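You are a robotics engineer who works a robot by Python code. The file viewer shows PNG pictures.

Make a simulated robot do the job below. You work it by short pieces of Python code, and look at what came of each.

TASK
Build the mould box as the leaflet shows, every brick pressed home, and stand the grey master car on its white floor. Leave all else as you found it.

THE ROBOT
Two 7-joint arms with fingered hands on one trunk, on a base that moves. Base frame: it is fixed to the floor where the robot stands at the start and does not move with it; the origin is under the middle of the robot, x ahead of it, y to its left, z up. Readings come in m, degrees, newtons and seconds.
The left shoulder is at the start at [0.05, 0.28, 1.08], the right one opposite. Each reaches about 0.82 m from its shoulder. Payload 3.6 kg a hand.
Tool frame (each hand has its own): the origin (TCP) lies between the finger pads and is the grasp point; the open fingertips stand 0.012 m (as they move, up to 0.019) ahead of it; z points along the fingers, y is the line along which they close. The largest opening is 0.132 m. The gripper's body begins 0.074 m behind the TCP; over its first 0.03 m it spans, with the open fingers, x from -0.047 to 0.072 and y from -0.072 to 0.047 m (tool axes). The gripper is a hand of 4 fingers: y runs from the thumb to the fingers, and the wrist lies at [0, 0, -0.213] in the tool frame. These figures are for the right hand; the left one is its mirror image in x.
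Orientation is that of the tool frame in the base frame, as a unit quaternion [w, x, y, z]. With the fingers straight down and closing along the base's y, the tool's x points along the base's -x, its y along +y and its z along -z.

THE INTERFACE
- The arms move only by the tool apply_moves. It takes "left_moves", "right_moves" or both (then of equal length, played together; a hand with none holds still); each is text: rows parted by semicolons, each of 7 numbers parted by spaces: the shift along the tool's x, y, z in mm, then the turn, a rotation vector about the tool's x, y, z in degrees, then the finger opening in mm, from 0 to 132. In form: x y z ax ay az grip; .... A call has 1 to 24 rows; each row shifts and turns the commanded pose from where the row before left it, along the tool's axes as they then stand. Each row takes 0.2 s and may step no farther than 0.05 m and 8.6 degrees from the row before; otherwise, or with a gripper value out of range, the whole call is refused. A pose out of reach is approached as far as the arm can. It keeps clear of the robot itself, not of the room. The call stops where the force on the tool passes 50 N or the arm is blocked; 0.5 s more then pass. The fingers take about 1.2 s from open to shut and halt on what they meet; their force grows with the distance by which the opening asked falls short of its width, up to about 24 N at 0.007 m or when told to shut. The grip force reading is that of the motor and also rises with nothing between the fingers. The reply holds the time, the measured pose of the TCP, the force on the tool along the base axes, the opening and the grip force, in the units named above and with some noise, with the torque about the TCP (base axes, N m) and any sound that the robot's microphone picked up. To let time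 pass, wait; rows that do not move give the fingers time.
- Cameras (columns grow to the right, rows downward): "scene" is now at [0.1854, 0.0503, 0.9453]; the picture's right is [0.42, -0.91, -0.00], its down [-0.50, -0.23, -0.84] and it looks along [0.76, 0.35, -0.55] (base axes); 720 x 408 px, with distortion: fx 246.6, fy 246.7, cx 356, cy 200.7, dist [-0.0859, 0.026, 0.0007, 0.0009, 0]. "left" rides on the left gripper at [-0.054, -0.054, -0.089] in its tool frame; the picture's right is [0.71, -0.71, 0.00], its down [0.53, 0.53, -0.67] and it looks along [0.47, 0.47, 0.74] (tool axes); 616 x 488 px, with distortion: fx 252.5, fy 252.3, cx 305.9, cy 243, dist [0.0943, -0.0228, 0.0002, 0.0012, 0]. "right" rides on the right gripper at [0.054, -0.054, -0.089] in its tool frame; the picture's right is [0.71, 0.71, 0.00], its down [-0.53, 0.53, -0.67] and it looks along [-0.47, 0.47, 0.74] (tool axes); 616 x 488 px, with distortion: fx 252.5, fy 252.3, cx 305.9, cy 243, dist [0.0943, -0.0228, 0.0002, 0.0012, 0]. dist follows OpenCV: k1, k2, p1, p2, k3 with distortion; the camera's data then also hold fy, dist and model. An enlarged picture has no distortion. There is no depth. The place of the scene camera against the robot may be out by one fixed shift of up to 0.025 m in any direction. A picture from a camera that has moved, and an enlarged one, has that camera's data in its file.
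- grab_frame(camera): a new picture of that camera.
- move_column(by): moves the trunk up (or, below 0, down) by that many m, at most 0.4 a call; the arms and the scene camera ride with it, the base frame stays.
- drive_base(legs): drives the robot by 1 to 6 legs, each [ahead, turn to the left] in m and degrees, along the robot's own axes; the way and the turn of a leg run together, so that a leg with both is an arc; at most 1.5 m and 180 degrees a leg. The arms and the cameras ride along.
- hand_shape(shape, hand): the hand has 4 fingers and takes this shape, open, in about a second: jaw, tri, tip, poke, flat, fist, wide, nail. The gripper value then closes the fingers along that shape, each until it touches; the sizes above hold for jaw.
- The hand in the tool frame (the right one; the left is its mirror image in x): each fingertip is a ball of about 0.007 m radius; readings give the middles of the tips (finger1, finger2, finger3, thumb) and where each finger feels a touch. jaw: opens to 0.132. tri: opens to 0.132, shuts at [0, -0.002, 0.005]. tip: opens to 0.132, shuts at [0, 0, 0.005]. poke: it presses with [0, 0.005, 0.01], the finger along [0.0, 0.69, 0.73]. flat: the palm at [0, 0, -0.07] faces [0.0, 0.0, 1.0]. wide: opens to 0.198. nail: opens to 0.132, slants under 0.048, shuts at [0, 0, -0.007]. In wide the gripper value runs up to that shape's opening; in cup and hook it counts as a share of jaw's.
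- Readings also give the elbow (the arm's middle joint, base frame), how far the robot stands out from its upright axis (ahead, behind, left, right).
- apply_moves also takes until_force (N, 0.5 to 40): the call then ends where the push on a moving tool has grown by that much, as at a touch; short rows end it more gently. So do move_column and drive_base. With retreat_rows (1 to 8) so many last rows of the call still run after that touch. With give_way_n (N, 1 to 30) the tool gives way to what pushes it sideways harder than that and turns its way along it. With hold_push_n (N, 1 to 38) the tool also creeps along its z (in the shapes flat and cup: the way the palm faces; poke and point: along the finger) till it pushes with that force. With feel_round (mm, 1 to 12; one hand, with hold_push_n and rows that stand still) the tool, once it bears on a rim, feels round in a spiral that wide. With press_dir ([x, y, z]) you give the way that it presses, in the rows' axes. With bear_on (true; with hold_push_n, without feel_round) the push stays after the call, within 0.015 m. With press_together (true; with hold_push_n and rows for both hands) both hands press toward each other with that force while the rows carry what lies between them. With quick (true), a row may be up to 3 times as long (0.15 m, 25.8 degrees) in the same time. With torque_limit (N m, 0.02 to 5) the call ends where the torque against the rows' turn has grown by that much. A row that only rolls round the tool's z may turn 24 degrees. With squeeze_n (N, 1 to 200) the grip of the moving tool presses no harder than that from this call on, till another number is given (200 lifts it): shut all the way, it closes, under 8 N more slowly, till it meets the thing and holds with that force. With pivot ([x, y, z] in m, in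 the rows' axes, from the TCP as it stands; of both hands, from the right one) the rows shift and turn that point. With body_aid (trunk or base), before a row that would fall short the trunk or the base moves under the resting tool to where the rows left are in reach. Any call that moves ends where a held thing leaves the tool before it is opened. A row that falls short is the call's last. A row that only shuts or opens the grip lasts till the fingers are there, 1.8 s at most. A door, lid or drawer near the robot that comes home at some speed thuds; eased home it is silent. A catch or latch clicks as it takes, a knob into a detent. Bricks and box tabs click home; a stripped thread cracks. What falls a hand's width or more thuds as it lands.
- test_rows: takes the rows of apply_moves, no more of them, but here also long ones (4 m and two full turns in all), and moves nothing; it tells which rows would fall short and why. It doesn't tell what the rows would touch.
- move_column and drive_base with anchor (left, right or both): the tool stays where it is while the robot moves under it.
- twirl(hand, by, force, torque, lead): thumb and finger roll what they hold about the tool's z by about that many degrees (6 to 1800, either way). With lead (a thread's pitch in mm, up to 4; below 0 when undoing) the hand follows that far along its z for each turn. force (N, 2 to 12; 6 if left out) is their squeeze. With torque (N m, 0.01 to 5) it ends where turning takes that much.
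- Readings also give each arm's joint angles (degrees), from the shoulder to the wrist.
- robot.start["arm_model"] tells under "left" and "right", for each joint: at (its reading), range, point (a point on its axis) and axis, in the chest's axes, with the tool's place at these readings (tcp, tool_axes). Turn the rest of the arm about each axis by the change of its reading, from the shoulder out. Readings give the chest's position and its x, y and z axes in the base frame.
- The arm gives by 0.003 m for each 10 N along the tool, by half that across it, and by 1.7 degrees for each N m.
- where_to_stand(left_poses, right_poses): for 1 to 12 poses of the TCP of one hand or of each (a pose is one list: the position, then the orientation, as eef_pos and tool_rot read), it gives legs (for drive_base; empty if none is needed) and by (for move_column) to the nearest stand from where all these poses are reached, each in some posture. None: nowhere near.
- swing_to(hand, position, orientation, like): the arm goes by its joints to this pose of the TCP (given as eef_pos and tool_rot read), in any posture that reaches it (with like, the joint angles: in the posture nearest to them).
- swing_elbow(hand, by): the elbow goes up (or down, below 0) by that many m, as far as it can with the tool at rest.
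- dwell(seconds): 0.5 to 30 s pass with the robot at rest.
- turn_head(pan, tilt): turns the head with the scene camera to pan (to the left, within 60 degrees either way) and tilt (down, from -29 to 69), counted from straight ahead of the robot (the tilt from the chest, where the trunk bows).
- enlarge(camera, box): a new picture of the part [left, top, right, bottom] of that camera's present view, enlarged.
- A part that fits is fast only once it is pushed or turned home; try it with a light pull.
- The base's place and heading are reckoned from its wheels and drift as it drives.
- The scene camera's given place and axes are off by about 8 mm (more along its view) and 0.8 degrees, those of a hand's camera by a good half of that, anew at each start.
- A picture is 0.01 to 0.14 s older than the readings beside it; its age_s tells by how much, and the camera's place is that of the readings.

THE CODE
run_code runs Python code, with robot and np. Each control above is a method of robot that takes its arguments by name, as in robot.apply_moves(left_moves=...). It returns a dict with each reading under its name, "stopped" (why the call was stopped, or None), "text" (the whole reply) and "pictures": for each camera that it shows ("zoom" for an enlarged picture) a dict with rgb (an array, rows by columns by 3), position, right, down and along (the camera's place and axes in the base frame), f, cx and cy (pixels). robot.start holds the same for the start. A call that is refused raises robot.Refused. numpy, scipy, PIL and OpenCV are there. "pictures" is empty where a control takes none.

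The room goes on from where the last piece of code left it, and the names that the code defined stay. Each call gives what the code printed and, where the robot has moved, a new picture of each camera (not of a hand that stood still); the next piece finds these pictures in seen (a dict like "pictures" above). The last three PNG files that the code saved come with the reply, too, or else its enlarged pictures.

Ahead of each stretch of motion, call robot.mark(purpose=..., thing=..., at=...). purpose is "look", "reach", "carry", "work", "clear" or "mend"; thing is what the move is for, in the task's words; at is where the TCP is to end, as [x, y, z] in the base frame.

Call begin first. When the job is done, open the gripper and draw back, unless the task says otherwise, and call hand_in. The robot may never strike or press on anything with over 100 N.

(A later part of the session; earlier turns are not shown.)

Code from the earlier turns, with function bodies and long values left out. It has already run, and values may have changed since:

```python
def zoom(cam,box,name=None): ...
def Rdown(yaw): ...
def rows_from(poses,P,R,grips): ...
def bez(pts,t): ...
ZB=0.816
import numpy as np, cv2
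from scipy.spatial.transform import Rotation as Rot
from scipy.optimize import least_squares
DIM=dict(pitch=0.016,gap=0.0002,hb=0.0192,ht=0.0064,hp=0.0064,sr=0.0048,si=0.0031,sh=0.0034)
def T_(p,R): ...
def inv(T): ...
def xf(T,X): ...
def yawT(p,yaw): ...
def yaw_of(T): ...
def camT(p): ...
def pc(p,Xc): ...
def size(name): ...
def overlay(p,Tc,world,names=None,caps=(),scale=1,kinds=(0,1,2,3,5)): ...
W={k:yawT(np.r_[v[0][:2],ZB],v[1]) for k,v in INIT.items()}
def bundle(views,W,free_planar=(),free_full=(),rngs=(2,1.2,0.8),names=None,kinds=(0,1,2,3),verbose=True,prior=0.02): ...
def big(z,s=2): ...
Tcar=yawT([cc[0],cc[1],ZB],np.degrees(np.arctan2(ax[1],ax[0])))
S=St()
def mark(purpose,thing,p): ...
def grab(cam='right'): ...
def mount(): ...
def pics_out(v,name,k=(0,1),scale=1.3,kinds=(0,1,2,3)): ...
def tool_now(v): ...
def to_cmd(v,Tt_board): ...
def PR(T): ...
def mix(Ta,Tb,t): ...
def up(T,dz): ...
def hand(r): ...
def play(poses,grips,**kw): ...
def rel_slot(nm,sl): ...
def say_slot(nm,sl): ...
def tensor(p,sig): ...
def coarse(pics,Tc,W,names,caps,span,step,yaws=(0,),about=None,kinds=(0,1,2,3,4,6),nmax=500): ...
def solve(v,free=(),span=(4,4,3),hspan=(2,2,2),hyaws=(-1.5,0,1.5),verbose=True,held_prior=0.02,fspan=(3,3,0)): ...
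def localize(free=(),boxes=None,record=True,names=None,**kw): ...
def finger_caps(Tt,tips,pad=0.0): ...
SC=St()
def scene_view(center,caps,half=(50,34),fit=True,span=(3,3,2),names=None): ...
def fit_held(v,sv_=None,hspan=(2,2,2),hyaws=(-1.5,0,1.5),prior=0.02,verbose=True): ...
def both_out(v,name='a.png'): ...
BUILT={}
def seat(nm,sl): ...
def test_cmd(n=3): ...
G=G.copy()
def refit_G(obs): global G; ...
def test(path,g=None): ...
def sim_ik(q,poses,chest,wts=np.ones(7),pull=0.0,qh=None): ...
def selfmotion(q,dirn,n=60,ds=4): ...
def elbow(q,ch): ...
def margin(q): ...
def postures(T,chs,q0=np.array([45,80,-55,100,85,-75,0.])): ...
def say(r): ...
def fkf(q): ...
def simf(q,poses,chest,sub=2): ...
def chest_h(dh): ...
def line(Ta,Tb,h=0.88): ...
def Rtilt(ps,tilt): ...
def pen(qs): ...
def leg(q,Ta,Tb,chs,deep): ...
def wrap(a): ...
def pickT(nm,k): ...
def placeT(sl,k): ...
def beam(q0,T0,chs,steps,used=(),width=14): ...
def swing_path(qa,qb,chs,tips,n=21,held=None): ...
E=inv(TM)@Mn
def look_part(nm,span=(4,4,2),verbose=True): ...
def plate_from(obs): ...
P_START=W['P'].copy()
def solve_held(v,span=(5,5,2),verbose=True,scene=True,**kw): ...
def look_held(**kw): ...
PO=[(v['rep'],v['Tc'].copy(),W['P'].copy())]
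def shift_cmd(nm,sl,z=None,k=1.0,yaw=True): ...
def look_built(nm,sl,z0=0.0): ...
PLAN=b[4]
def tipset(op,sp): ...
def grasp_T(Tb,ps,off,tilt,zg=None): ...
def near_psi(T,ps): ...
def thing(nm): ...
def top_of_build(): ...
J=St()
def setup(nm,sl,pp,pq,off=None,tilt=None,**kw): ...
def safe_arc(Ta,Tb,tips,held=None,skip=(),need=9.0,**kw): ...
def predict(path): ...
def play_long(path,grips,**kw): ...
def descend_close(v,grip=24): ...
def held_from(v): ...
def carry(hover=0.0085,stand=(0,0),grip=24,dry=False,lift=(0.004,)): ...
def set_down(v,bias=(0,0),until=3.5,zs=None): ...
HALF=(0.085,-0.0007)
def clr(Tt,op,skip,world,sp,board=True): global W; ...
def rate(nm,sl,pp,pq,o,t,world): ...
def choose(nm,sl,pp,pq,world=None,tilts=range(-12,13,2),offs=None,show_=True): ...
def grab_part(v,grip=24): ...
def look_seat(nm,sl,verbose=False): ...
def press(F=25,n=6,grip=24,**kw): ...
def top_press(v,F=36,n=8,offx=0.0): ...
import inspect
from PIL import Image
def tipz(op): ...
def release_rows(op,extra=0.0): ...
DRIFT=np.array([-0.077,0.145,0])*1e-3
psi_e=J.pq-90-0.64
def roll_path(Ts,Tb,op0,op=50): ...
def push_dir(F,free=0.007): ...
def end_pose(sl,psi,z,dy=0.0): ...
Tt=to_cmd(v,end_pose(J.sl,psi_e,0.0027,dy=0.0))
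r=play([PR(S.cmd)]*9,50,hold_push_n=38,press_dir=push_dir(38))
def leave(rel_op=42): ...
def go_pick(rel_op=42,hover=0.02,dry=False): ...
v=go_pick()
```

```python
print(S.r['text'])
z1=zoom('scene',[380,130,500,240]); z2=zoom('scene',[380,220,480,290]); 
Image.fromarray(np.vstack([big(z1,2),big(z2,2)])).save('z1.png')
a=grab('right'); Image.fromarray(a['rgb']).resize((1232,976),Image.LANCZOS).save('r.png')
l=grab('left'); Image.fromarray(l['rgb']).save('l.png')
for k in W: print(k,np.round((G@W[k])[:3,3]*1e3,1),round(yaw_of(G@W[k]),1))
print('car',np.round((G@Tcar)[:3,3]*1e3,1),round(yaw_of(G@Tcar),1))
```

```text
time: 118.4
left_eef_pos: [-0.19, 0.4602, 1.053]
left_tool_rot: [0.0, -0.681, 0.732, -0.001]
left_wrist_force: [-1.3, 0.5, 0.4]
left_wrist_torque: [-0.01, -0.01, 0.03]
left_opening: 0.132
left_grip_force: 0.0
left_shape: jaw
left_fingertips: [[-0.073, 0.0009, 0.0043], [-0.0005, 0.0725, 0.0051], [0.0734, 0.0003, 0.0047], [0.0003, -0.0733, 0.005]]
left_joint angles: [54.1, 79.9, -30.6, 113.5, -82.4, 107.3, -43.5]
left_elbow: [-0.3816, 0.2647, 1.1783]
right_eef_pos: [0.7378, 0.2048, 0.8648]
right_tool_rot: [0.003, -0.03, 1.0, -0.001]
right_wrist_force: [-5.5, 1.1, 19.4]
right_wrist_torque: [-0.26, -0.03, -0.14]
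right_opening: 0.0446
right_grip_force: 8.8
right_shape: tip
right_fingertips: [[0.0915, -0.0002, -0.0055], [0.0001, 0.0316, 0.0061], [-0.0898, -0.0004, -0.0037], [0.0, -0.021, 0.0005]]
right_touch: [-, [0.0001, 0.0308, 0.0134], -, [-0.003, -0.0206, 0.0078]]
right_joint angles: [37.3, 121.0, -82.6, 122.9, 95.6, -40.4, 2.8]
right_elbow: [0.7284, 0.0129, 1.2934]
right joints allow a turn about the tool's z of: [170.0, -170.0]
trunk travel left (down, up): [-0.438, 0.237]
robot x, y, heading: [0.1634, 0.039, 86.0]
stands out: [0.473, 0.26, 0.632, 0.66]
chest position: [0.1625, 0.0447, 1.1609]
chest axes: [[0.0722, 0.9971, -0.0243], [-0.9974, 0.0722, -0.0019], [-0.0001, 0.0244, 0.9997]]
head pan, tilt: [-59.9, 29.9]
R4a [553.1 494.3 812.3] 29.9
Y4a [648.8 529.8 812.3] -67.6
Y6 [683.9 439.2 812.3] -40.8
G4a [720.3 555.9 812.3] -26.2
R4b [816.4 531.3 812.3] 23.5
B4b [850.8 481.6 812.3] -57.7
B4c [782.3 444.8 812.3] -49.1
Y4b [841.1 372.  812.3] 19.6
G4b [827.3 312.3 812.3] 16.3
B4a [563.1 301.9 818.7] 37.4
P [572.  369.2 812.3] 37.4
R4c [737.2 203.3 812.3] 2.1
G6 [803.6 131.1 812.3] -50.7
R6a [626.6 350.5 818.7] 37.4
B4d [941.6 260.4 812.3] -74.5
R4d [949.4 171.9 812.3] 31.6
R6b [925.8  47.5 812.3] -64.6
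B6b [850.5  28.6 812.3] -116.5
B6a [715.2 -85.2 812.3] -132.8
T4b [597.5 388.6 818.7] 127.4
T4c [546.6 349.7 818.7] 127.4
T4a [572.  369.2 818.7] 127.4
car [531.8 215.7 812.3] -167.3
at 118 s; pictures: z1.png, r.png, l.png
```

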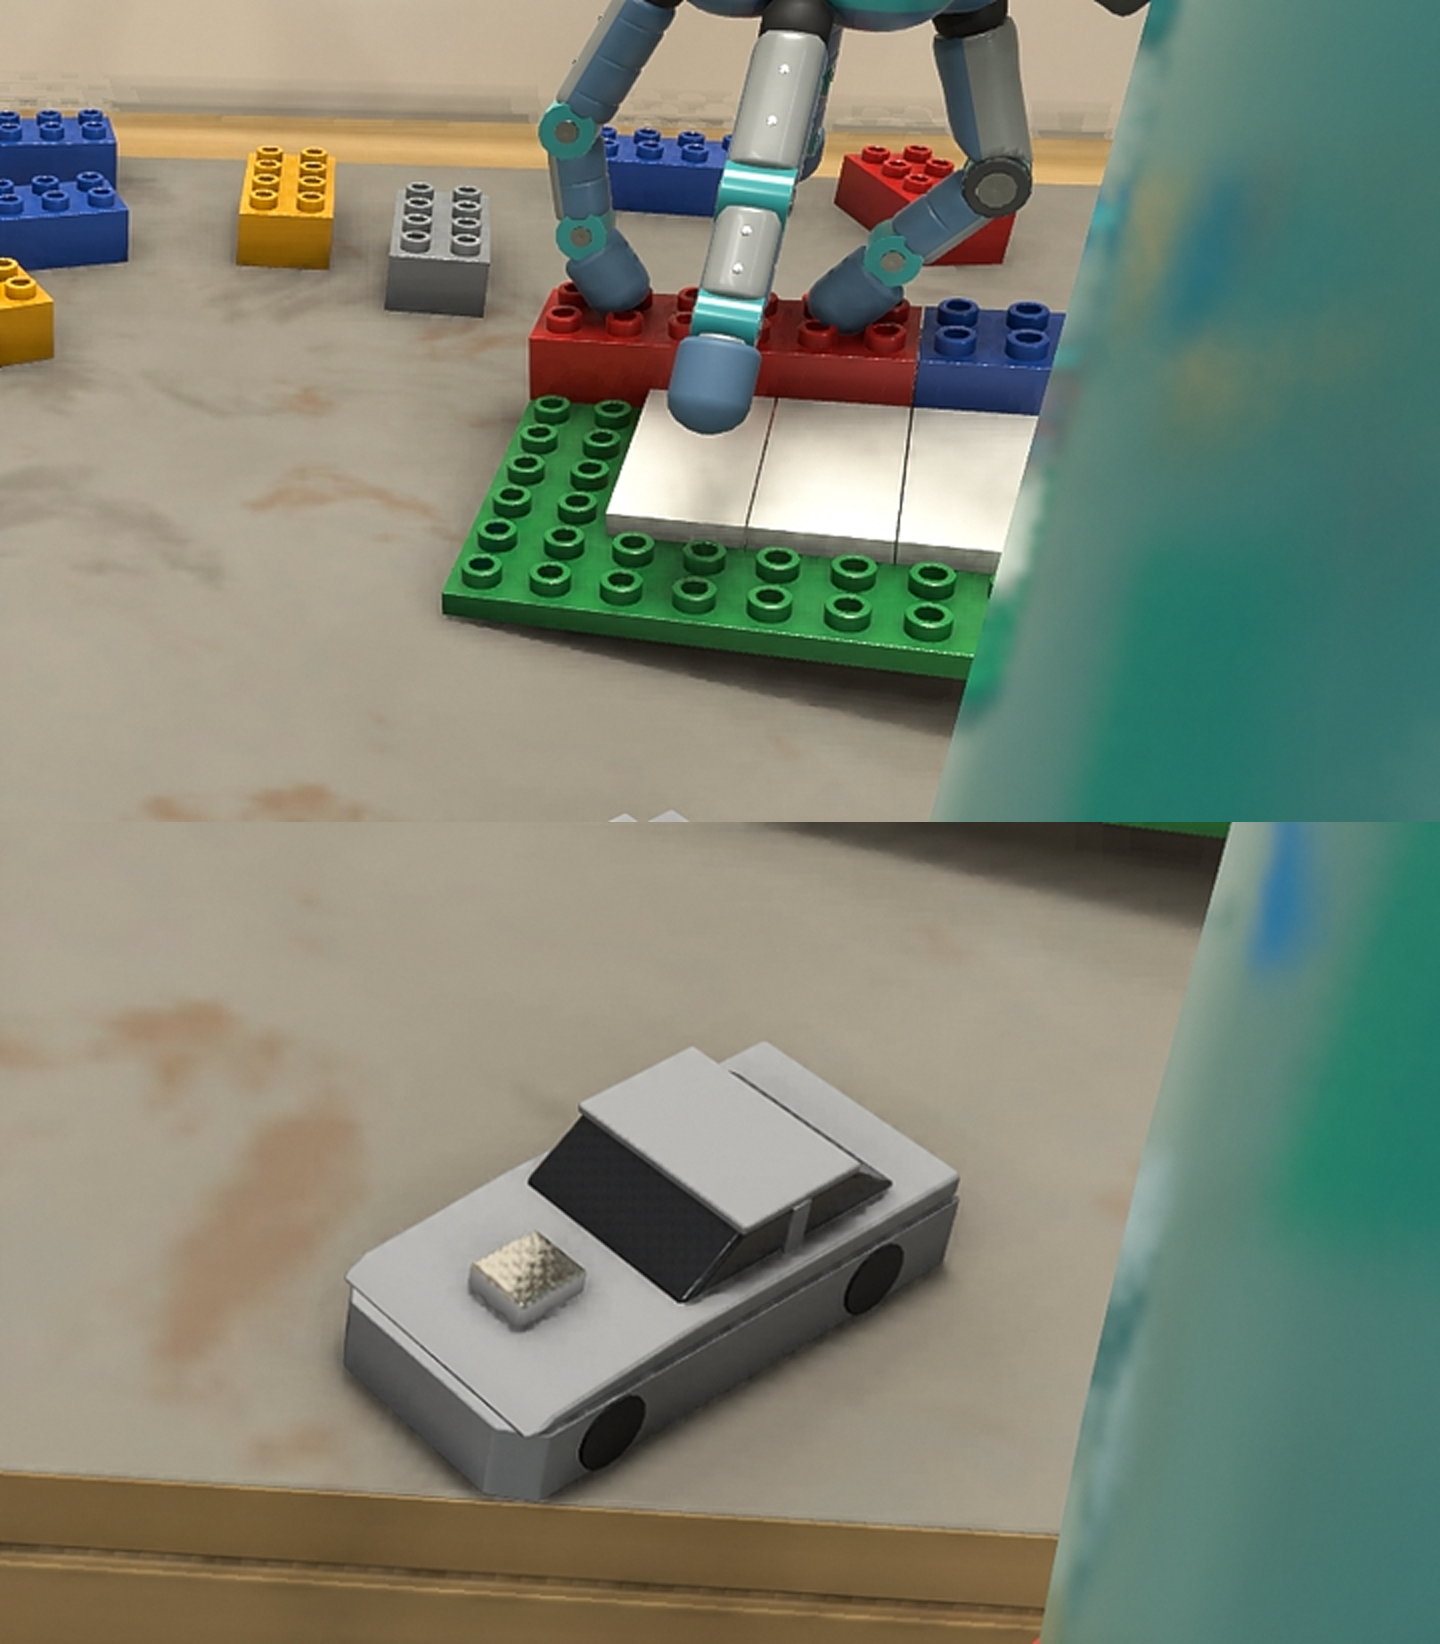

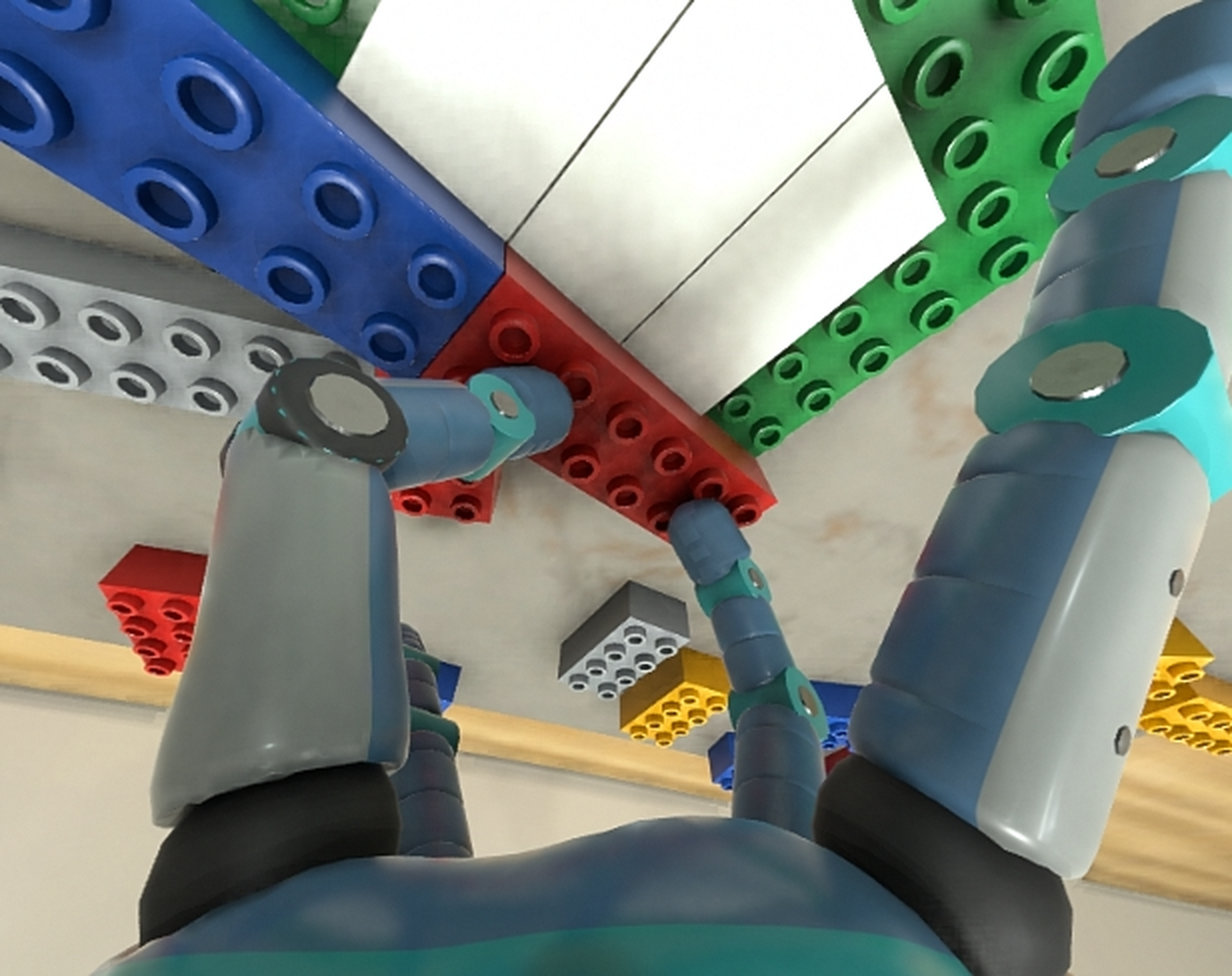

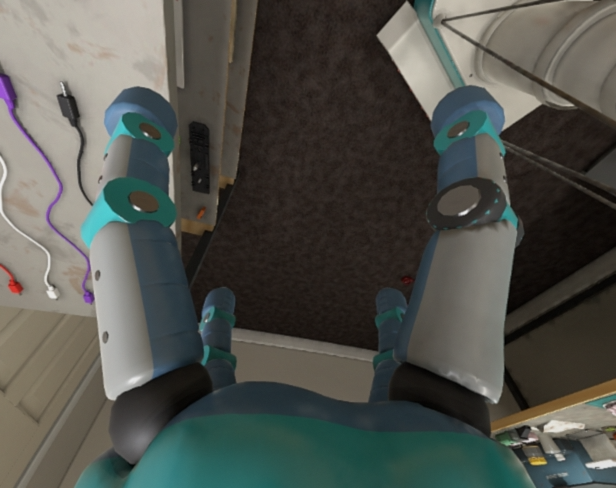

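```python
W_before={k:T.copy() for k,T in W.items()}; P_home=W['P'].copy()
full=grab('right'); rep=camT(full); Tc=inv(G)@rep@E
def PP(X,Y,z): return [0.08-0.016*X,0.064-0.016*Y,z*1e-3]
pts=[(PP(0,6,25.6),(775,502)),(PP(6,6,25.6),(505,275)),(PP(6,8,25.6),(422,375)),(PP(2,2,12.8),(946,218)),(PP(4,2,12.8),(887,84)),(PP(8,6,12.8),(339,89)),(PP(6,6,12.8),(508,243)),(PP(4,6,12.8),(623,343)),(PP(2,6,12.8),(705,415))]
X=np.array([p[0] for p in pts]); U2=(np.array([p[1] for p in pts])+0.5)/2-0.5
Tn=Tc@inv(mount()); M0=inv(Tn)
T0=Tn@inv(T_(np.array([0.032,-0.048,0.0344]),Rdown(0)))
def res(x): 
    T=T0@T_(x[:3],Rot.from_rotvec(x[3:]).as_matrix()); return (pc(full,xf(inv(Tc)@T,X))-U2).ravel()
s=least_squares(res,np.zeros(6)); TP=T0@T_(s.x[:3],Rot.from_rotvec(s.x[3:]).as_matrix()); print('rms',np.sqrt(np.mean(s.fun**2)))
asm=['P']+list(BUILT)
def set_asm(TP):
    W['P']=TP
    for k,sl in BUILT.items(): W[k]=TP@sl
set_asm(TP)
boxes=[[170,70,440,284],[170,190,440,404],[0,0,330,260],[290,0,616,260]]
v=dict(pics=[zoom('right',b) for b in boxes],rep=rep,full=full,tips=S.r['right_fingertips'],Tc=Tc.copy(),names=asm)
v['caps']=finger_caps(tool_now(v),v['tips'])
bundle([v],W,rngs=(1.2,0.7,0.4),kinds=(0,1,2,3,4,6),verbose=True,prior=0.001)
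set_asm(Tc@inv(v['Tc'])@W['P']); v['Tc']=Tc.copy()
TP=W['P']; print('plate',np.round(TP[:3,3]*1e3,1),'yaw',yaw_of(TP),'z axis in own yaw frame',np.round(np.degrees(TP[2,:2]),2))
print('corner heights over board',[(X_,Y_,round((xf(TP,np.array(PP(X_,Y_,0)))[2]-ZB)*1e3,1)) for X_ in (0,10) for Y_ in (0,8)])
Tn=tool_now(v); print('tips in R6a frame',np.round(xf(inv(W['R6a'])@Tn,np.array(v['tips']))*1e3,1))
Image.fromarray(overlay(full,Tc,W,caps=v['caps'],scale=2,kinds=(0,1,2,3))).save('a.png')
```

```text
rms 1.7839123950885707
fit px: {'P': (0.67, 539), 'T4b': (0.76, 139), 'T4c': (0.82, 56), 'T4a': (0.47, 115), 'B4a': (1.02, 273), 'R6a': (0.95, 749)}
plate [706.6 178.7 829.8] yaw 92.1710549760431 z axis in own yaw frame [-6.25 -3.15]
corner heights over board [(0, 0, np.float64(1.5)), (0, 8, np.float64(8.6)), (10, 0, np.float64(19.0)), (10, 8, np.float64(26.0))]
tips in R6a frame [[ -8.   90.8  42.2]
 [ 25.4   0.2  29.5]
 [ -6.9 -90.1  31.3]
 [-27.5  -0.2  29.4]]
at 118 s; pictures: a.png
```

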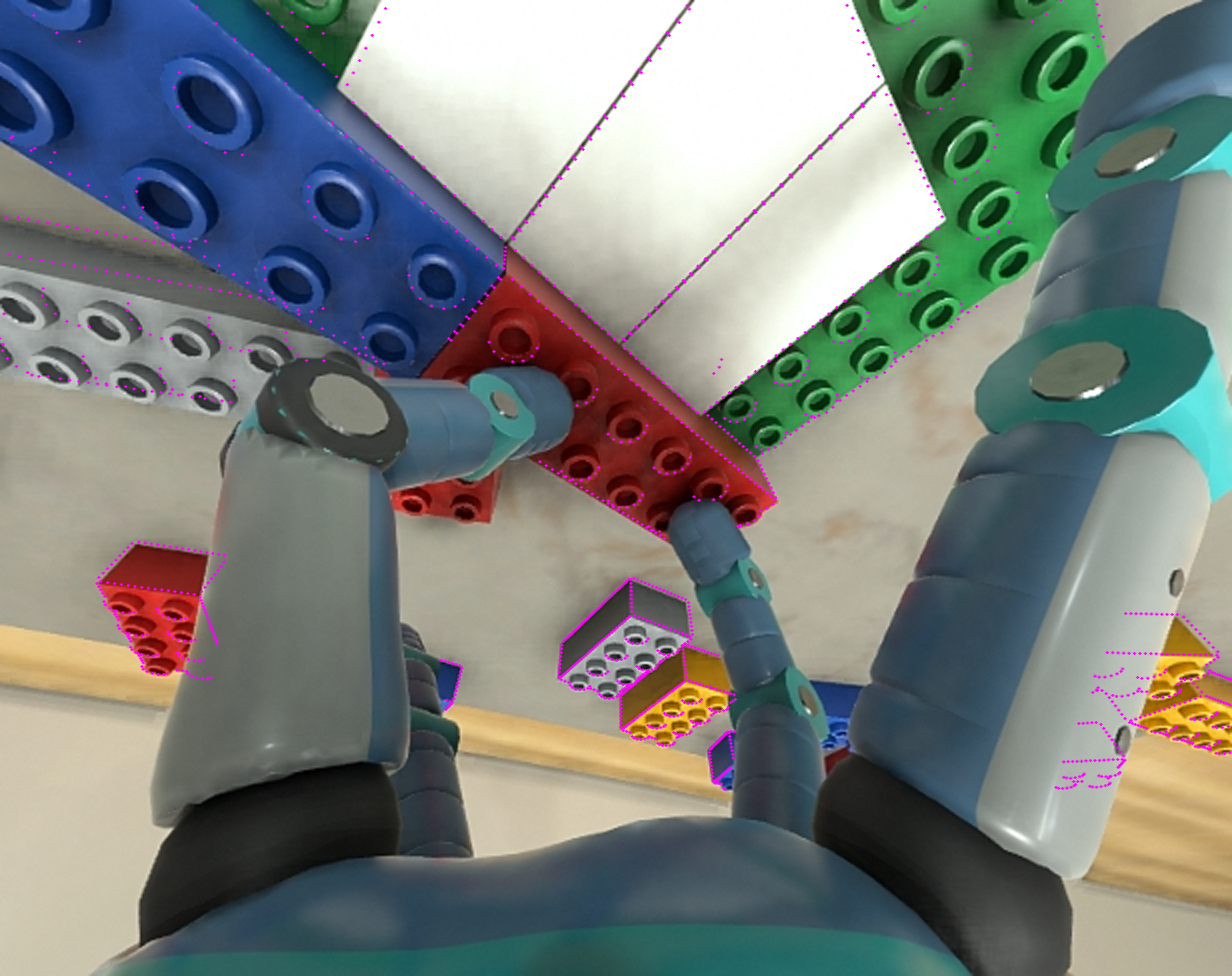

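```python
def fit_asm(v,rngs=(2.5,1.8,1.2,0.7,0.4),n=2):
    Tc=v['Tc'].copy()
    for i in range(n): bundle([v],W,rngs=rngs,kinds=(0,1,2,3,4,6),verbose=(i==n-1),prior=0.0003)
    set_asm(Tc@inv(v['Tc'])@W['P']); v['Tc']=Tc
def say_asm():
    TP=W['P']; print('plate',np.round(TP[:3,3]*1e3,1),'yaw %.1f'%yaw_of(TP),'slopes',np.round(np.degrees(TP[2,:2]),2),'corners',[(X_,Y_,float(round((xf(TP,np.array(PP(X_,Y_,0)))[2]-ZB)*1e3,1))) for X_ in (0,10) for Y_ in (0,8)])
print(np.round(s.fun.reshape(-1,2),1).tolist())
keep_=[0,1,2,3,4,5,6]; Xk,Uk=X[keep_],U2[keep_]
def res(x): 
    T=T0@T_(x[:3],Rot.from_rotvec(x[3:]).as_matrix()); return (pc(full,xf(inv(Tc)@T,Xk))-Uk).ravel()
s=least_squares(res,np.zeros(6),loss='soft_l1',f_scale=0.5); set_asm(T0@T_(s.x[:3],Rot.from_rotvec(s.x[3:]).as_matrix())); print(np.round(s.fun.reshape(-1,2),1).tolist()); say_asm()
fit_asm(v); say_asm()
print('tips in R6a frame',np.round(xf(inv(W['R6a'])@tool_now(v),np.array(v['tips']))*1e3,1))
sv_=scene_view(W['P'][:3,3]+[0,0.03,0],v['caps'],half=(60,50),names=['G4b','Y4b','B4c','B4b','B4d','R4d'],span=(5,5,3))
a=overlay(full,Tc,W,caps=v['caps'],scale=1.6,kinds=(0,1,2,3)); b=overlay(sv_['pics'][0],sv_['Tc'],W,caps=sv_['caps'],scale=a.shape[0]/sv_['pics'][0]['rgb'].shape[0],kinds=(0,1,2,3))
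h=min(a.shape[0],b.shape[0]); Image.fromarray(np.hstack([a[:h],b[:h]])).save('a.png')
```

```text
[[1.4, -2.0], [0.8, -2.5], [-3.9, 3.2], [1.4, 1.5], [0.1, -0.5], [2.1, 1.3], [0.6, -0.2], [-1.6, -0.6], [-2.1, -1.0]]
[[0.1, -2.6], [0.3, -2.1], [-4.9, 3.5], [0.3, 1.8], [-0.1, -0.1], [0.2, 0.3], [-0.3, -0.3]]
plate [706.1 178.5 830.1] yaw 91.9 slopes [-7.35 -2.04] corners [(0, 0, 1.6), (0, 8, 6.1), (10, 0, 22.1), (10, 8, 26.7)]
fit px: {'P': (0.28, 569), 'T4b': (0.09, 148), 'T4c': (0.32, 60), 'T4a': (0.17, 121), 'B4a': (0.49, 315), 'R6a': (0.27, 925)}
plate [706.3 178.3 831.3] yaw 91.8 slopes [-7.11 -4.44] corners [(0, 0, 0.4), (0, 8, 10.3), (10, 0, 20.3), (10, 8, 30.2)]
tips in R6a frame [[ -8.4  89.7  42. ]
 [ 25.8  -0.5  27.9]
 [ -6.  -91.   27.1]
 [-27.1  -1.2  26.9]]
at 118 s; pictures: none, as the robot has not moved
```

```python
def px_on(p,Tc,uv_,z):
    d=np.array([(uv_[0]-p['cx'])/p['f'],(uv_[1]-p['cy'])/p['f'],1.]); d=Tc[:3,:3]@d; o=Tc[:3,3]; return o+d*(z-o[2])/d[2]
z2=zoom('scene',[380,220,480,290]); Ts_=SC.D@camT(z2)
roof=[px_on(z2,Ts_,((a+.5)/2-.5,(b-822+.5)/2-.5),ZB+0.018) for a,b in ((580,1106),(692,1047),(861,1168),(745,1230))]
bot=[px_on(z2,Ts_,((a+.5)/2-.5,(b-822+.5)/2-.5),ZB) for a,b in ((346,1365),(487,1494),(545,1499),(944,1262))]
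edge=[px_on(z2,Ts_,((a+.5)/2-.5,(b-822+.5)/2-.5),ZB) for a,b in ((0,1470),(1058,1533))]
print(np.round(np.array(roof)*1e3,1),np.round(np.array(bot)*1e3,1),np.round(np.array(edge)*1e3,1))
print('old car',np.round(Tcar[:3,3]*1e3,1),yaw_of(Tcar))
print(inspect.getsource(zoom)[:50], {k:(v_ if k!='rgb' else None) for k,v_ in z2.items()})
z4=zoom('right',[150,170,290,290]); z5=zoom('right',[0,90,200,250]); Image.fromarray(np.hstack([big(z4,1.4),big(z5,1.4)])).save('z1.png')
```

```text
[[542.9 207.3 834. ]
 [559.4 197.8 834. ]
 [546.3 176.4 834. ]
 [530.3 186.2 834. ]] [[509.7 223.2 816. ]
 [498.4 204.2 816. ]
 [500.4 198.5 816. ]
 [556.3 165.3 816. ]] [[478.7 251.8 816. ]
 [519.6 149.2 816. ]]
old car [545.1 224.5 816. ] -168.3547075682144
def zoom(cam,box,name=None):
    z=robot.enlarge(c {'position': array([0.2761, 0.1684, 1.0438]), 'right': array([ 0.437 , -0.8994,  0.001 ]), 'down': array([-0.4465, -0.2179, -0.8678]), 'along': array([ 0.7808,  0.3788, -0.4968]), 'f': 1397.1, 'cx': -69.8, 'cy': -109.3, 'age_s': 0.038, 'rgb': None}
at 118 s; pictures: z1.png
```

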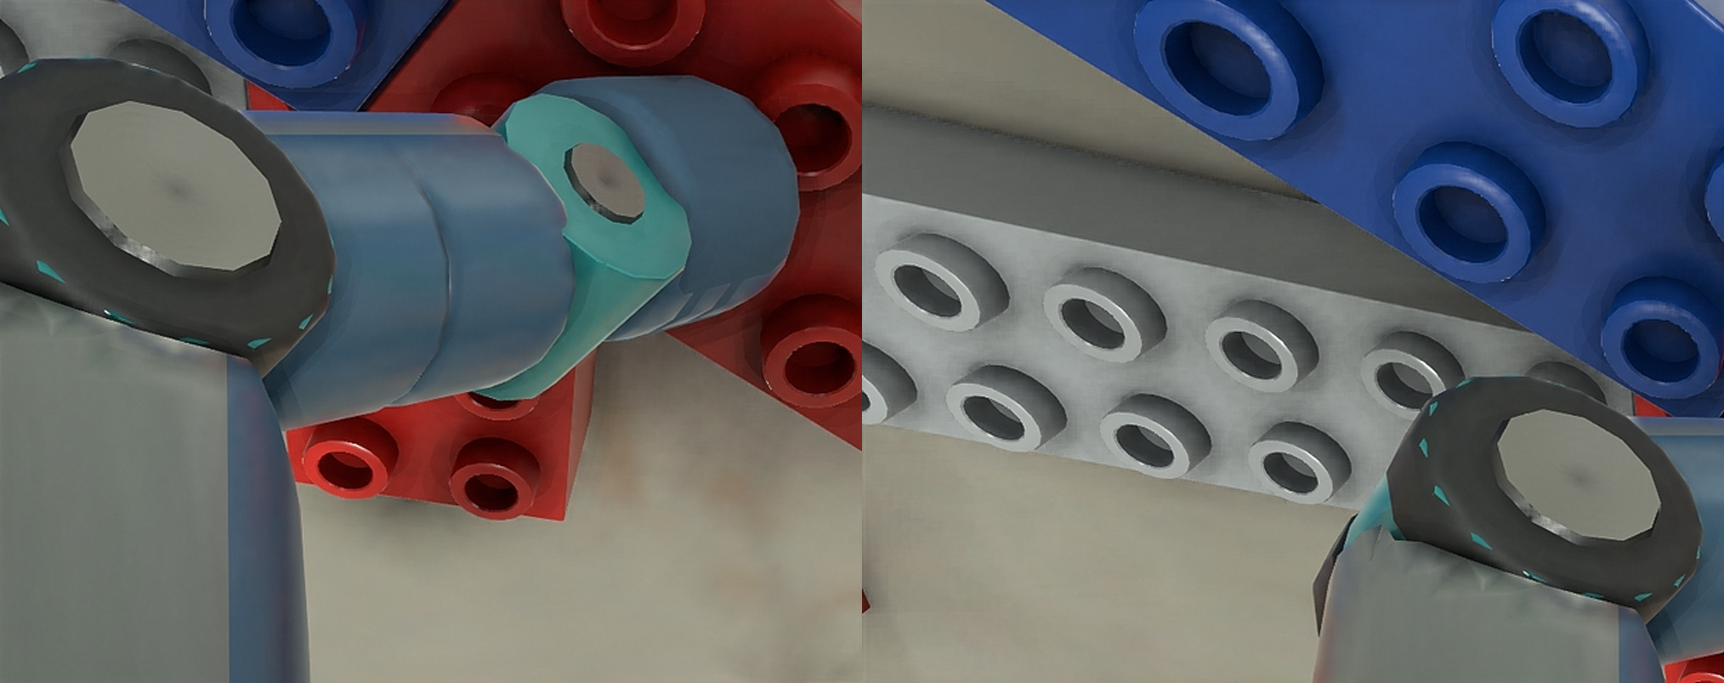

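```python
def P4(p,a,b,z,ox=0,s=1.4): return px_on(p,Tc,((a-ox+.5)/s-.5,(b+.5)/s-.5),ZB+z)
c=P4(z4,565,520,.0192); s1=P4(z4,346,465,.0232); s2=P4(z4,491,490,.0232)
ey=(s2-s1)/np.linalg.norm(s2-s1); print('pitch',np.linalg.norm(s2-s1)); ex=np.array([ey[1],-ey[0],0])
W['R4c']=yawT(np.r_[((s1+s2)/2-ex*0.024)[:2],ZB],np.degrees(np.arctan2(ex[1],ex[0])))
g=[P4(z5,a,b,.0232,862) for a,b in ((935,290),(1093,322),(1256,352),(1409,378))]; g2=[P4(z5,a,b,.0232,862) for a,b in ((1003,415),(1150,443),(1297,470))]
print(np.round(np.array(g)*1e3,1),np.round(np.array(g2)*1e3,1))
ex=(g[0]-g[3])/np.linalg.norm(g[0]-g[3]); ey=np.array([-ex[1],ex[0],0]); cg=g[3]+ex*0.024+ey*0.008*np.sign((g2[0]-g[0])@ey)
W['G6']=yawT(np.r_[cg[:2],ZB],np.degrees(np.arctan2(ex[1],ex[0])))
u=dict(v,pics=[z4,z5],names=['R4c','G6'],free=False); bundle([u],W,free_planar=['R4c','G6'],rngs=(1.2,.7,.4),kinds=(0,1,2,3,4,6))
for k in ('R4c','G6'): print(k,np.round(W[k][:3,3]*1e3,1),'%.1f'%yaw_of(W[k]),'was',np.round(W_before[k][:3,3]*1e3,1),'%.1f'%yaw_of(W_before[k]))
ex=(roof[0]+roof[3]-roof[1]-roof[2]); ex/=np.linalg.norm(ex)
front=(bot[0]+bot[1])/2; Tcar_old=Tcar.copy(); rc=np.mean(roof,0); cc=rc+ex*((front-rc)@ex-0.0345)
Tcar=yawT([cc[0],cc[1],ZB],np.degrees(np.arctan2(ex[1],ex[0]))); print('car',np.round(Tcar[:3,3]*1e3,1),yaw_of(Tcar))
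def plan_view(name='p.png',extra=(),ctr=(0.72,0.27),sc=1.6):
    im=np.full((1000,1000,3),255,np.uint8)
    def px(X): X=np.atleast_2d(X); return np.stack([500-(X[:,1]-ctr[1])*1e3*sc,500-(X[:,0]-ctr[0])*1e3*sc],1).round().astype(np.int32)
    def rect(T,a,b,col,th=1): cv2.polylines(im,[px(xf(T,np.array([[-a,-b,0],[a,-b,0],[a,b,0],[-a,b,0]])))],True,col,th,cv2.LINE_AA)
    for k,T in W.items():
        s_=size(k)[2]; rect(T,s_[0]/2,s_[1]/2,dict(R=(220,0,0),B=(0,0,220),Y=(200,160,0),G=(110,110,110),P=(0,150,0),T=(190,190,190))[k[0]],2); cv2.putText(im,k,tuple(px(T[:3,3])[0]+[-14,4]),0,0.45,(0,0,0),1,cv2.LINE_AA)
    rect(Tcar,.0345,.0145,(0,0,0),2); e0,e1=np.array(edge); cv2.polylines(im,[px(np.array([e0-(e1-e0)*3,e1+(e1-e0)*2]))],False,(150,100,0),1)
    for T,a,b,col in extra: rect(T,a,b,col)
    Image.fromarray(im).save(name)
plan_view(extra=[(P_home,.08,.064,(0,200,200)),(P_START,.08,.064,(255,0,255))])
Image.fromarray(overlay(full,Tc,W,caps=v['caps'],scale=1.8,kinds=(0,1,2,3))).save('a.png')
```

```text
pitch 0.015948204376698496
[[832.7 104.9 839.2]
 [824.2 117.7 839.2]
 [814.6 131.2 839.2]
 [805.1 144.3 839.2]] [[845.4 114.  839.2]
 [836.8 127.  839.2]
 [827.7 140.4 839.2]]
fit px: {'R4c': (0.35, 75), 'G6': (0.36, 250)}
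R4c [799.3 188.5 816. ] 35.4 was [750.2 208.5 816. ] 1.0
G6 [826.4 128.8 816. ] -56.0 was [815.3 135.1 816. ] -51.7
car [534.8 197.9 816. ] 149.35725965306656
at 118 s; pictures: p.png, a.png
```

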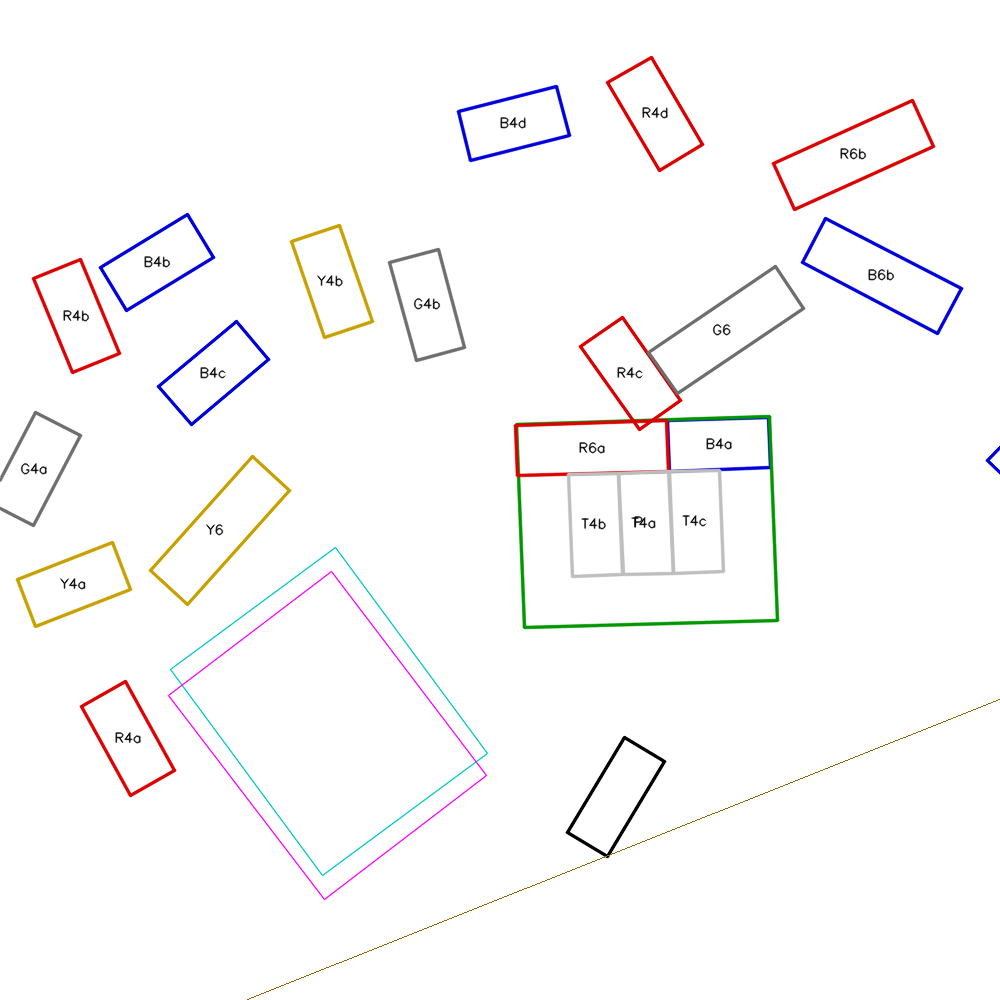

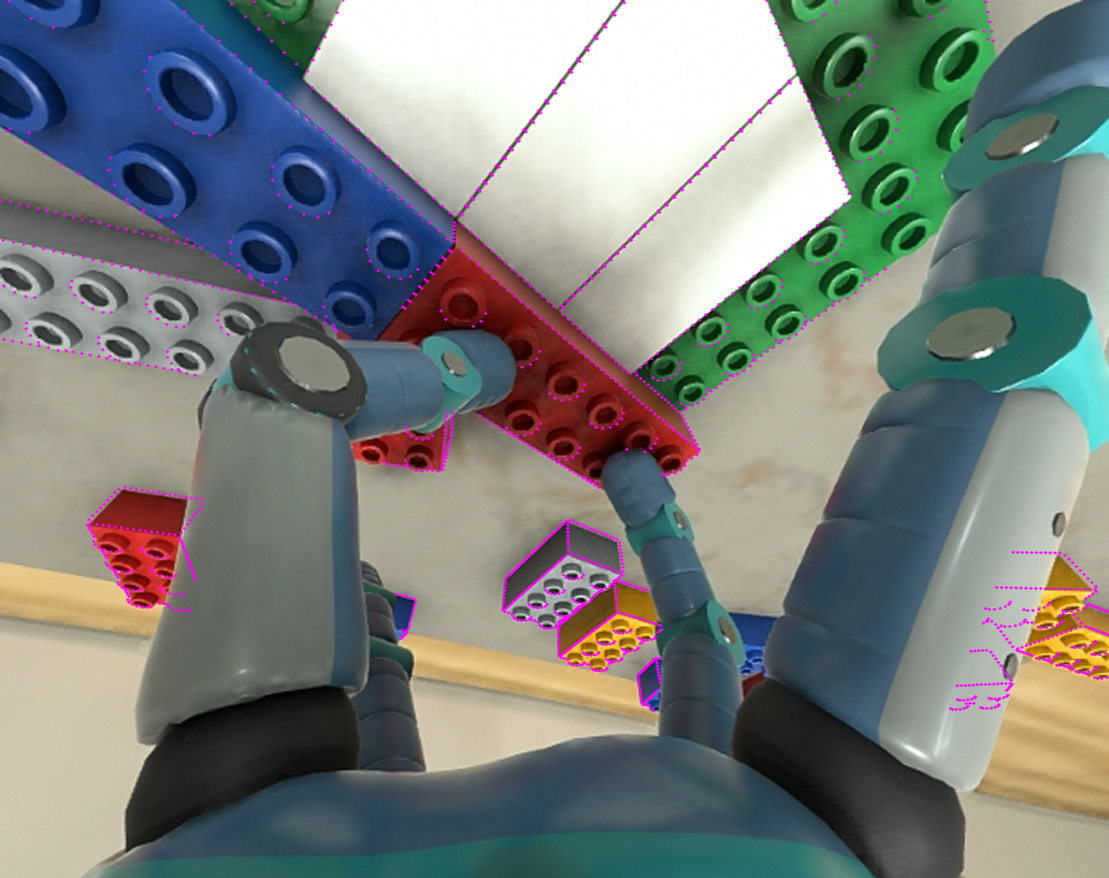

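```python
def poly(T,a,b): return xf(T,np.array([[-a,-b,0],[a,-b,0],[a,b,0],[-a,b,0]]))[:,:2]
def pdist(A,B):
    def d(P,Q):
        out=1
        for i in range(4):
            e=Q[(i+1)%4]-Q[i]; t=np.clip((P-Q[i])@e/(e@e),0,1); out=min(out,np.linalg.norm(P-Q[i]-t[:,None]*e,axis=1).min())
        return out
    ins=cv2.intersectConvexConvex((A*1e3).astype(np.float32),(B*1e3).astype(np.float32))[0]>0
    return -1 if ins else min(d(A,B),d(B,A))*1e3
p0,g0,Ts=release_rows(42)
Tn_b=inv(G)@Ts; Pn=yawT([*W['P'][:2,3],ZB],yaw_of(W['P'])); Mp=inv(Pn)@Tn_b; Mp[:2,3]=[0.0315,-0.048]
P_goal=yawT([0.579,0.376,ZB],37.0)
ctrl=[Pn[:3,3],Pn[:3,3]+[-0.035,0.005,0],np.array([0.665,0.30,ZB]),P_goal[:3,3]]
path=[p0[1],PR(up(Ts,0.0055))]; ts=[0.05,0.13,0.23,0.34,0.45,0.56,0.67,0.77,0.86,0.93,0.98,1.0]; ex=[]
for t in ts:
    k=np.clip((t-0.13)/0.85,0,1); k=0.6*k+0.4*(3*k*k-2*k**3); Pk=yawT(bez(ctrl,t),yaw_of(Pn)+(37-yaw_of(Pn))*k)
    T=G@Pk@Mp; T[2,3]=np.interp(t,[0,0.13,0.45,1],[0.871,0.871,0.860,0.859]); path.append(PR(T)); ex.append((Pk,.08,.064,(0,200,200)))
    A=poly(Pk,.08,.064); ds=sorted([(round(pdist(A,poly(W[n],size(n)[2][0]/2,.016))),n) for n in W if n not in asm]+[(round(pdist(A,poly(Tcar,.0345,.0145))),'car')])
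    print(t,ds[:3])
print(rows_from(path,*PR(S.cmd),[42]*len(path))); print(predict(path)); print(test(path))
```

```text
0.05 [(-1, 'R4c'), (21, 'G6'), (61, 'G4b')]
0.13 [(6, 'R4c'), (28, 'G6'), (58, 'car')]
0.23 [(15, 'R4c'), (39, 'G6'), (49, 'car')]
0.34 [(28, 'R4c'), (35, 'car'), (54, 'G6')]
0.45 [(12, 'car'), (46, 'R4c'), (61, 'G4b')]
0.56 [(20, 'car'), (61, 'G4b'), (70, 'R4c')]
0.67 [(42, 'car'), (57, 'Y6'), (67, 'G4b')]
0.77 [(47, 'Y6'), (51, 'car'), (81, 'G4b')]
0.86 [(36, 'Y6'), (53, 'car'), (62, 'R4a')]
0.93 [(32, 'Y6'), (44, 'R4a'), (59, 'car')]
0.98 [(30, 'R4a'), (33, 'Y6'), (62, 'Y4a')]
1.0 [(24, 'R4a'), (34, 'Y6'), (63, 'car')]
1.81 1.61 -9.95 0.000 0.000 0.000 42.0; -0.00 0.00 -7.50 0.000 0.000 0.000 42.0; 2.43 2.99 1.30 0.000 -0.000 -0.000 42.0; 7.12 6.04 -0.00 0.000 0.000 0.000 42.0; 5.56 8.34 3.44 0.000 0.000 4.703 42.0; 6.47 12.26 3.78 0.000 0.000 6.764 42.0; 9.33 14.18 3.78 0.000 0.000 7.877 42.0; 14.17 14.27 0.20 0.000 0.000 8.421 42.0; 20.08 12.14 0.20 0.000 0.000 8.395 42.0; 23.42 7.15 0.18 0.000 0.000 7.130 42.0; 24.64 2.04 0.16 0.000 0.000 5.642 42.0; 20.93 -1.86 0.13 0.000 0.000 3.674 42.0; 15.62 -3.27 0.09 0.000 0.000 2.151 42.0; 6.75 -1.17 0.04 0.000 0.000 0.000 42.0
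([49, 93, -70, 120, 84, -65, 88], 'least margin 20 (j4)', 'err 0.2')
every row is in reach
at 118 s; pictures: scene
```

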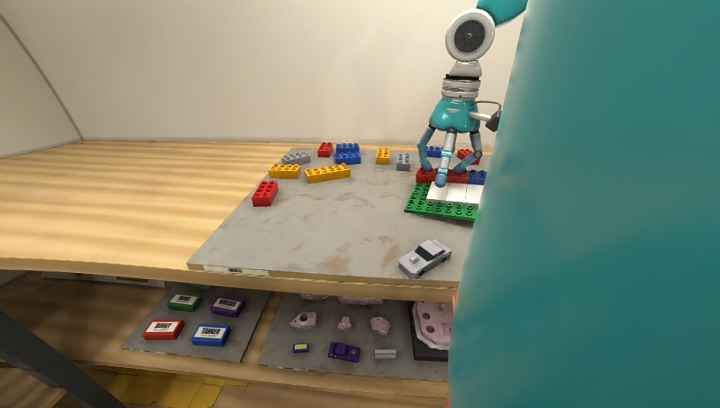

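```python
ctrl=[Pn[:3,3],Pn[:3,3]+[-0.028,0.02,0],np.array([0.715,0.305,ZB]),P_goal[:3,3]]
path=[p0[1],PR(up(Ts,0.0055))]; ts=[0.05,0.13,0.23,0.33,0.43,0.53,0.62,0.70,0.78,0.85,0.91,0.96,0.99,1.0]; worst=[]
for t in ts:
    k=np.clip((t-0.2)/0.76,0,1); k=0.6*k+0.4*(3*k*k-2*k**3); Pk=yawT(bez(ctrl,t),yaw_of(Pn)+(37-yaw_of(Pn))*k)
    T=G@Pk@Mp; T[2,3]=np.interp(t,[0,0.2,0.5,1],[0.872,0.872,0.860,0.859]); path.append(PR(T))
    A=poly(Pk,.08,.064); ds=sorted([(round(pdist(A,poly(W[n],size(n)[2][0]/2,.016))),n) for n in W if n not in asm]+[(round(pdist(A,poly(Tcar,.0345,.0145))),'car')])
    worst.append((t,ds[0],ds[1]))
print(worst); print(rows_from(path,*PR(S.cmd),[42]*len(path)))
mark('mend','green base plate',path[-1][0])
r=play(path[:5],42); hand(r)
```

```text
[(0.05, (-1, 'R4c'), (19, 'G6')), (0.13, (2, 'R4c'), (23, 'G6')), (0.23, (6, 'R4c'), (28, 'G6')), (0.33, (12, 'R4c'), (37, 'G6')), (0.43, (24, 'R4c'), (37, 'car')), (0.53, (29, 'car'), (38, 'G4b')), (0.62, (40, 'G4b'), (47, 'Y6')), (0.7, (36, 'Y6'), (49, 'G4b')), (0.78, (30, 'Y6'), (63, 'G4b')), (0.85, (23, 'Y6'), (61, 'Y4a')), (0.91, (23, 'Y6'), (54, 'R4a')), (0.96, (27, 'Y6'), (39, 'R4a')), (0.99, (28, 'R4a'), (32, 'Y6')), (1.0, (24, 'R4a'), (34, 'Y6'))]
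1.81 1.61 -9.95 0.000 0.000 0.000 42.0; -0.00 0.00 -7.50 0.000 0.000 0.000 42.0; 1.03 4.99 0.30 0.000 -0.000 -0.000 42.0; 4.03 8.49 -0.00 0.000 0.000 0.000 42.0; 2.39 13.11 1.20 0.000 0.000 1.397 42.0; -0.12 12.55 4.00 0.000 0.000 5.926 42.0; 2.08 13.52 4.00 0.000 0.000 7.423 42.0; 6.87 13.33 2.86 0.000 0.000 8.321 42.0; 11.91 10.16 0.18 0.000 0.000 7.762 42.0; 15.67 6.00 0.16 0.000 0.000 6.751 42.0; 20.36 1.90 0.16 0.000 0.000 6.291 42.0; 21.31 -2.74 0.14 0.000 0.000 4.886 42.0; 20.50 -6.10 0.12 0.000 0.000 3.565 42.0; 18.45 -7.91 0.10 0.000 0.000 2.433 42.0; 12.21 -5.05 0.06 0.000 0.000 0.000 42.0; 4.16 -1.87 0.02 0.000 0.000 0.000 42.0
t 119.9 pos [0.7286, 0.2303, 0.8735] off [-0.1 -0.6  2.7] F [0.8, 0.1, 1.1] Tq [-0.01, -0.01, 0.01] open 0.0431 grip 0.0 q [39, 119, -78, 123, 96, -45, 8] | []
t 119.9 open 0.0431 grip 0.0 tips [[90.1, -0.7, -4.8], [0.4, 26.3, 5.4], [-89.8, -0.4, -3.7], [0.1, -25.6, 3.9]] touch None
at 120 s; pictures: scene, right
```

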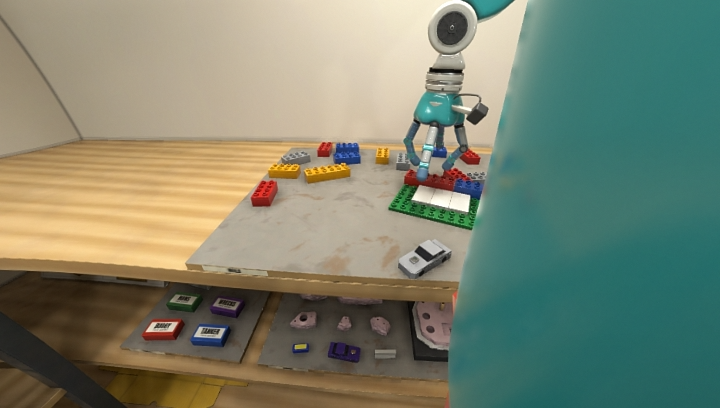

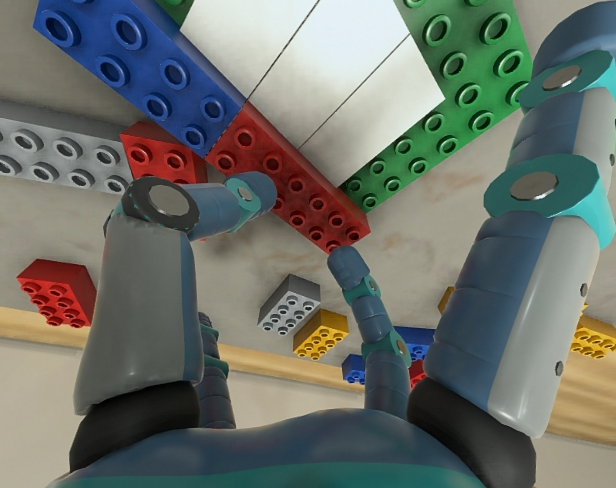

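```python
z1=zoom('scene',[380,135,500,240]); z2=zoom('right',[180,130,400,310])
Image.fromarray(big(z1,2)).save('z1.png'); Image.fromarray(big(z2,2)).save('z2.png')
print(S.r['text'])
```

```text
time: 119.9
left_eef_pos: [-0.1886, 0.4589, 1.0531]
left_tool_rot: [0.0, -0.681, 0.732, 0.0]
left_wrist_force: [0.4, 0.1, 0.2]
left_wrist_torque: [0.01, 0.03, -0.03]
left_opening: 0.132
left_grip_force: 0.0
left_shape: jaw
left_fingertips: [[-0.073, 0.0009, 0.0043], [-0.0005, 0.0725, 0.0051], [0.0734, 0.0003, 0.0047], [0.0003, -0.0733, 0.005]]
left_joint angles: [54.2, 79.9, -30.6, 113.5, -82.4, 107.4, -43.5]
left_elbow: [-0.3816, 0.2647, 1.1783]
right_eef_pos: [0.7286, 0.2303, 0.8735]
right_tool_rot: [0.002, -0.017, 1.0, 0.0]
right_wrist_force: [0.8, 0.1, 1.1]
right_wrist_torque: [-0.01, -0.01, 0.01]
right_opening: 0.0431
right_grip_force: 0.0
right_shape: tip
right_fingertips: [[0.0901, -0.0007, -0.0048], [0.0004, 0.0263, 0.0054], [-0.0898, -0.0004, -0.0037], [0.0001, -0.0256, 0.0039]]
right_joint angles: [39.0, 118.6, -78.5, 122.7, 95.5, -45.3, 8.0]
right_elbow: [0.7332, 0.0216, 1.2863]
right joints allow a turn about the tool's z of: [160.0, -180.0]
trunk travel left (down, up): [-0.438, 0.237]
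robot x, y, heading: [0.1634, 0.039, 86.0]
stands out: [0.474, 0.26, 0.63, 0.649]
chest position: [0.1636, 0.0448, 1.1621]
chest axes: [[0.0721, 0.9971, -0.0248], [-0.9974, 0.0722, 0.0], [0.0017, 0.0247, 0.9997]]
head pan, tilt: [-59.9, 29.9]
at 120 s; pictures: z1.png, z2.png
```

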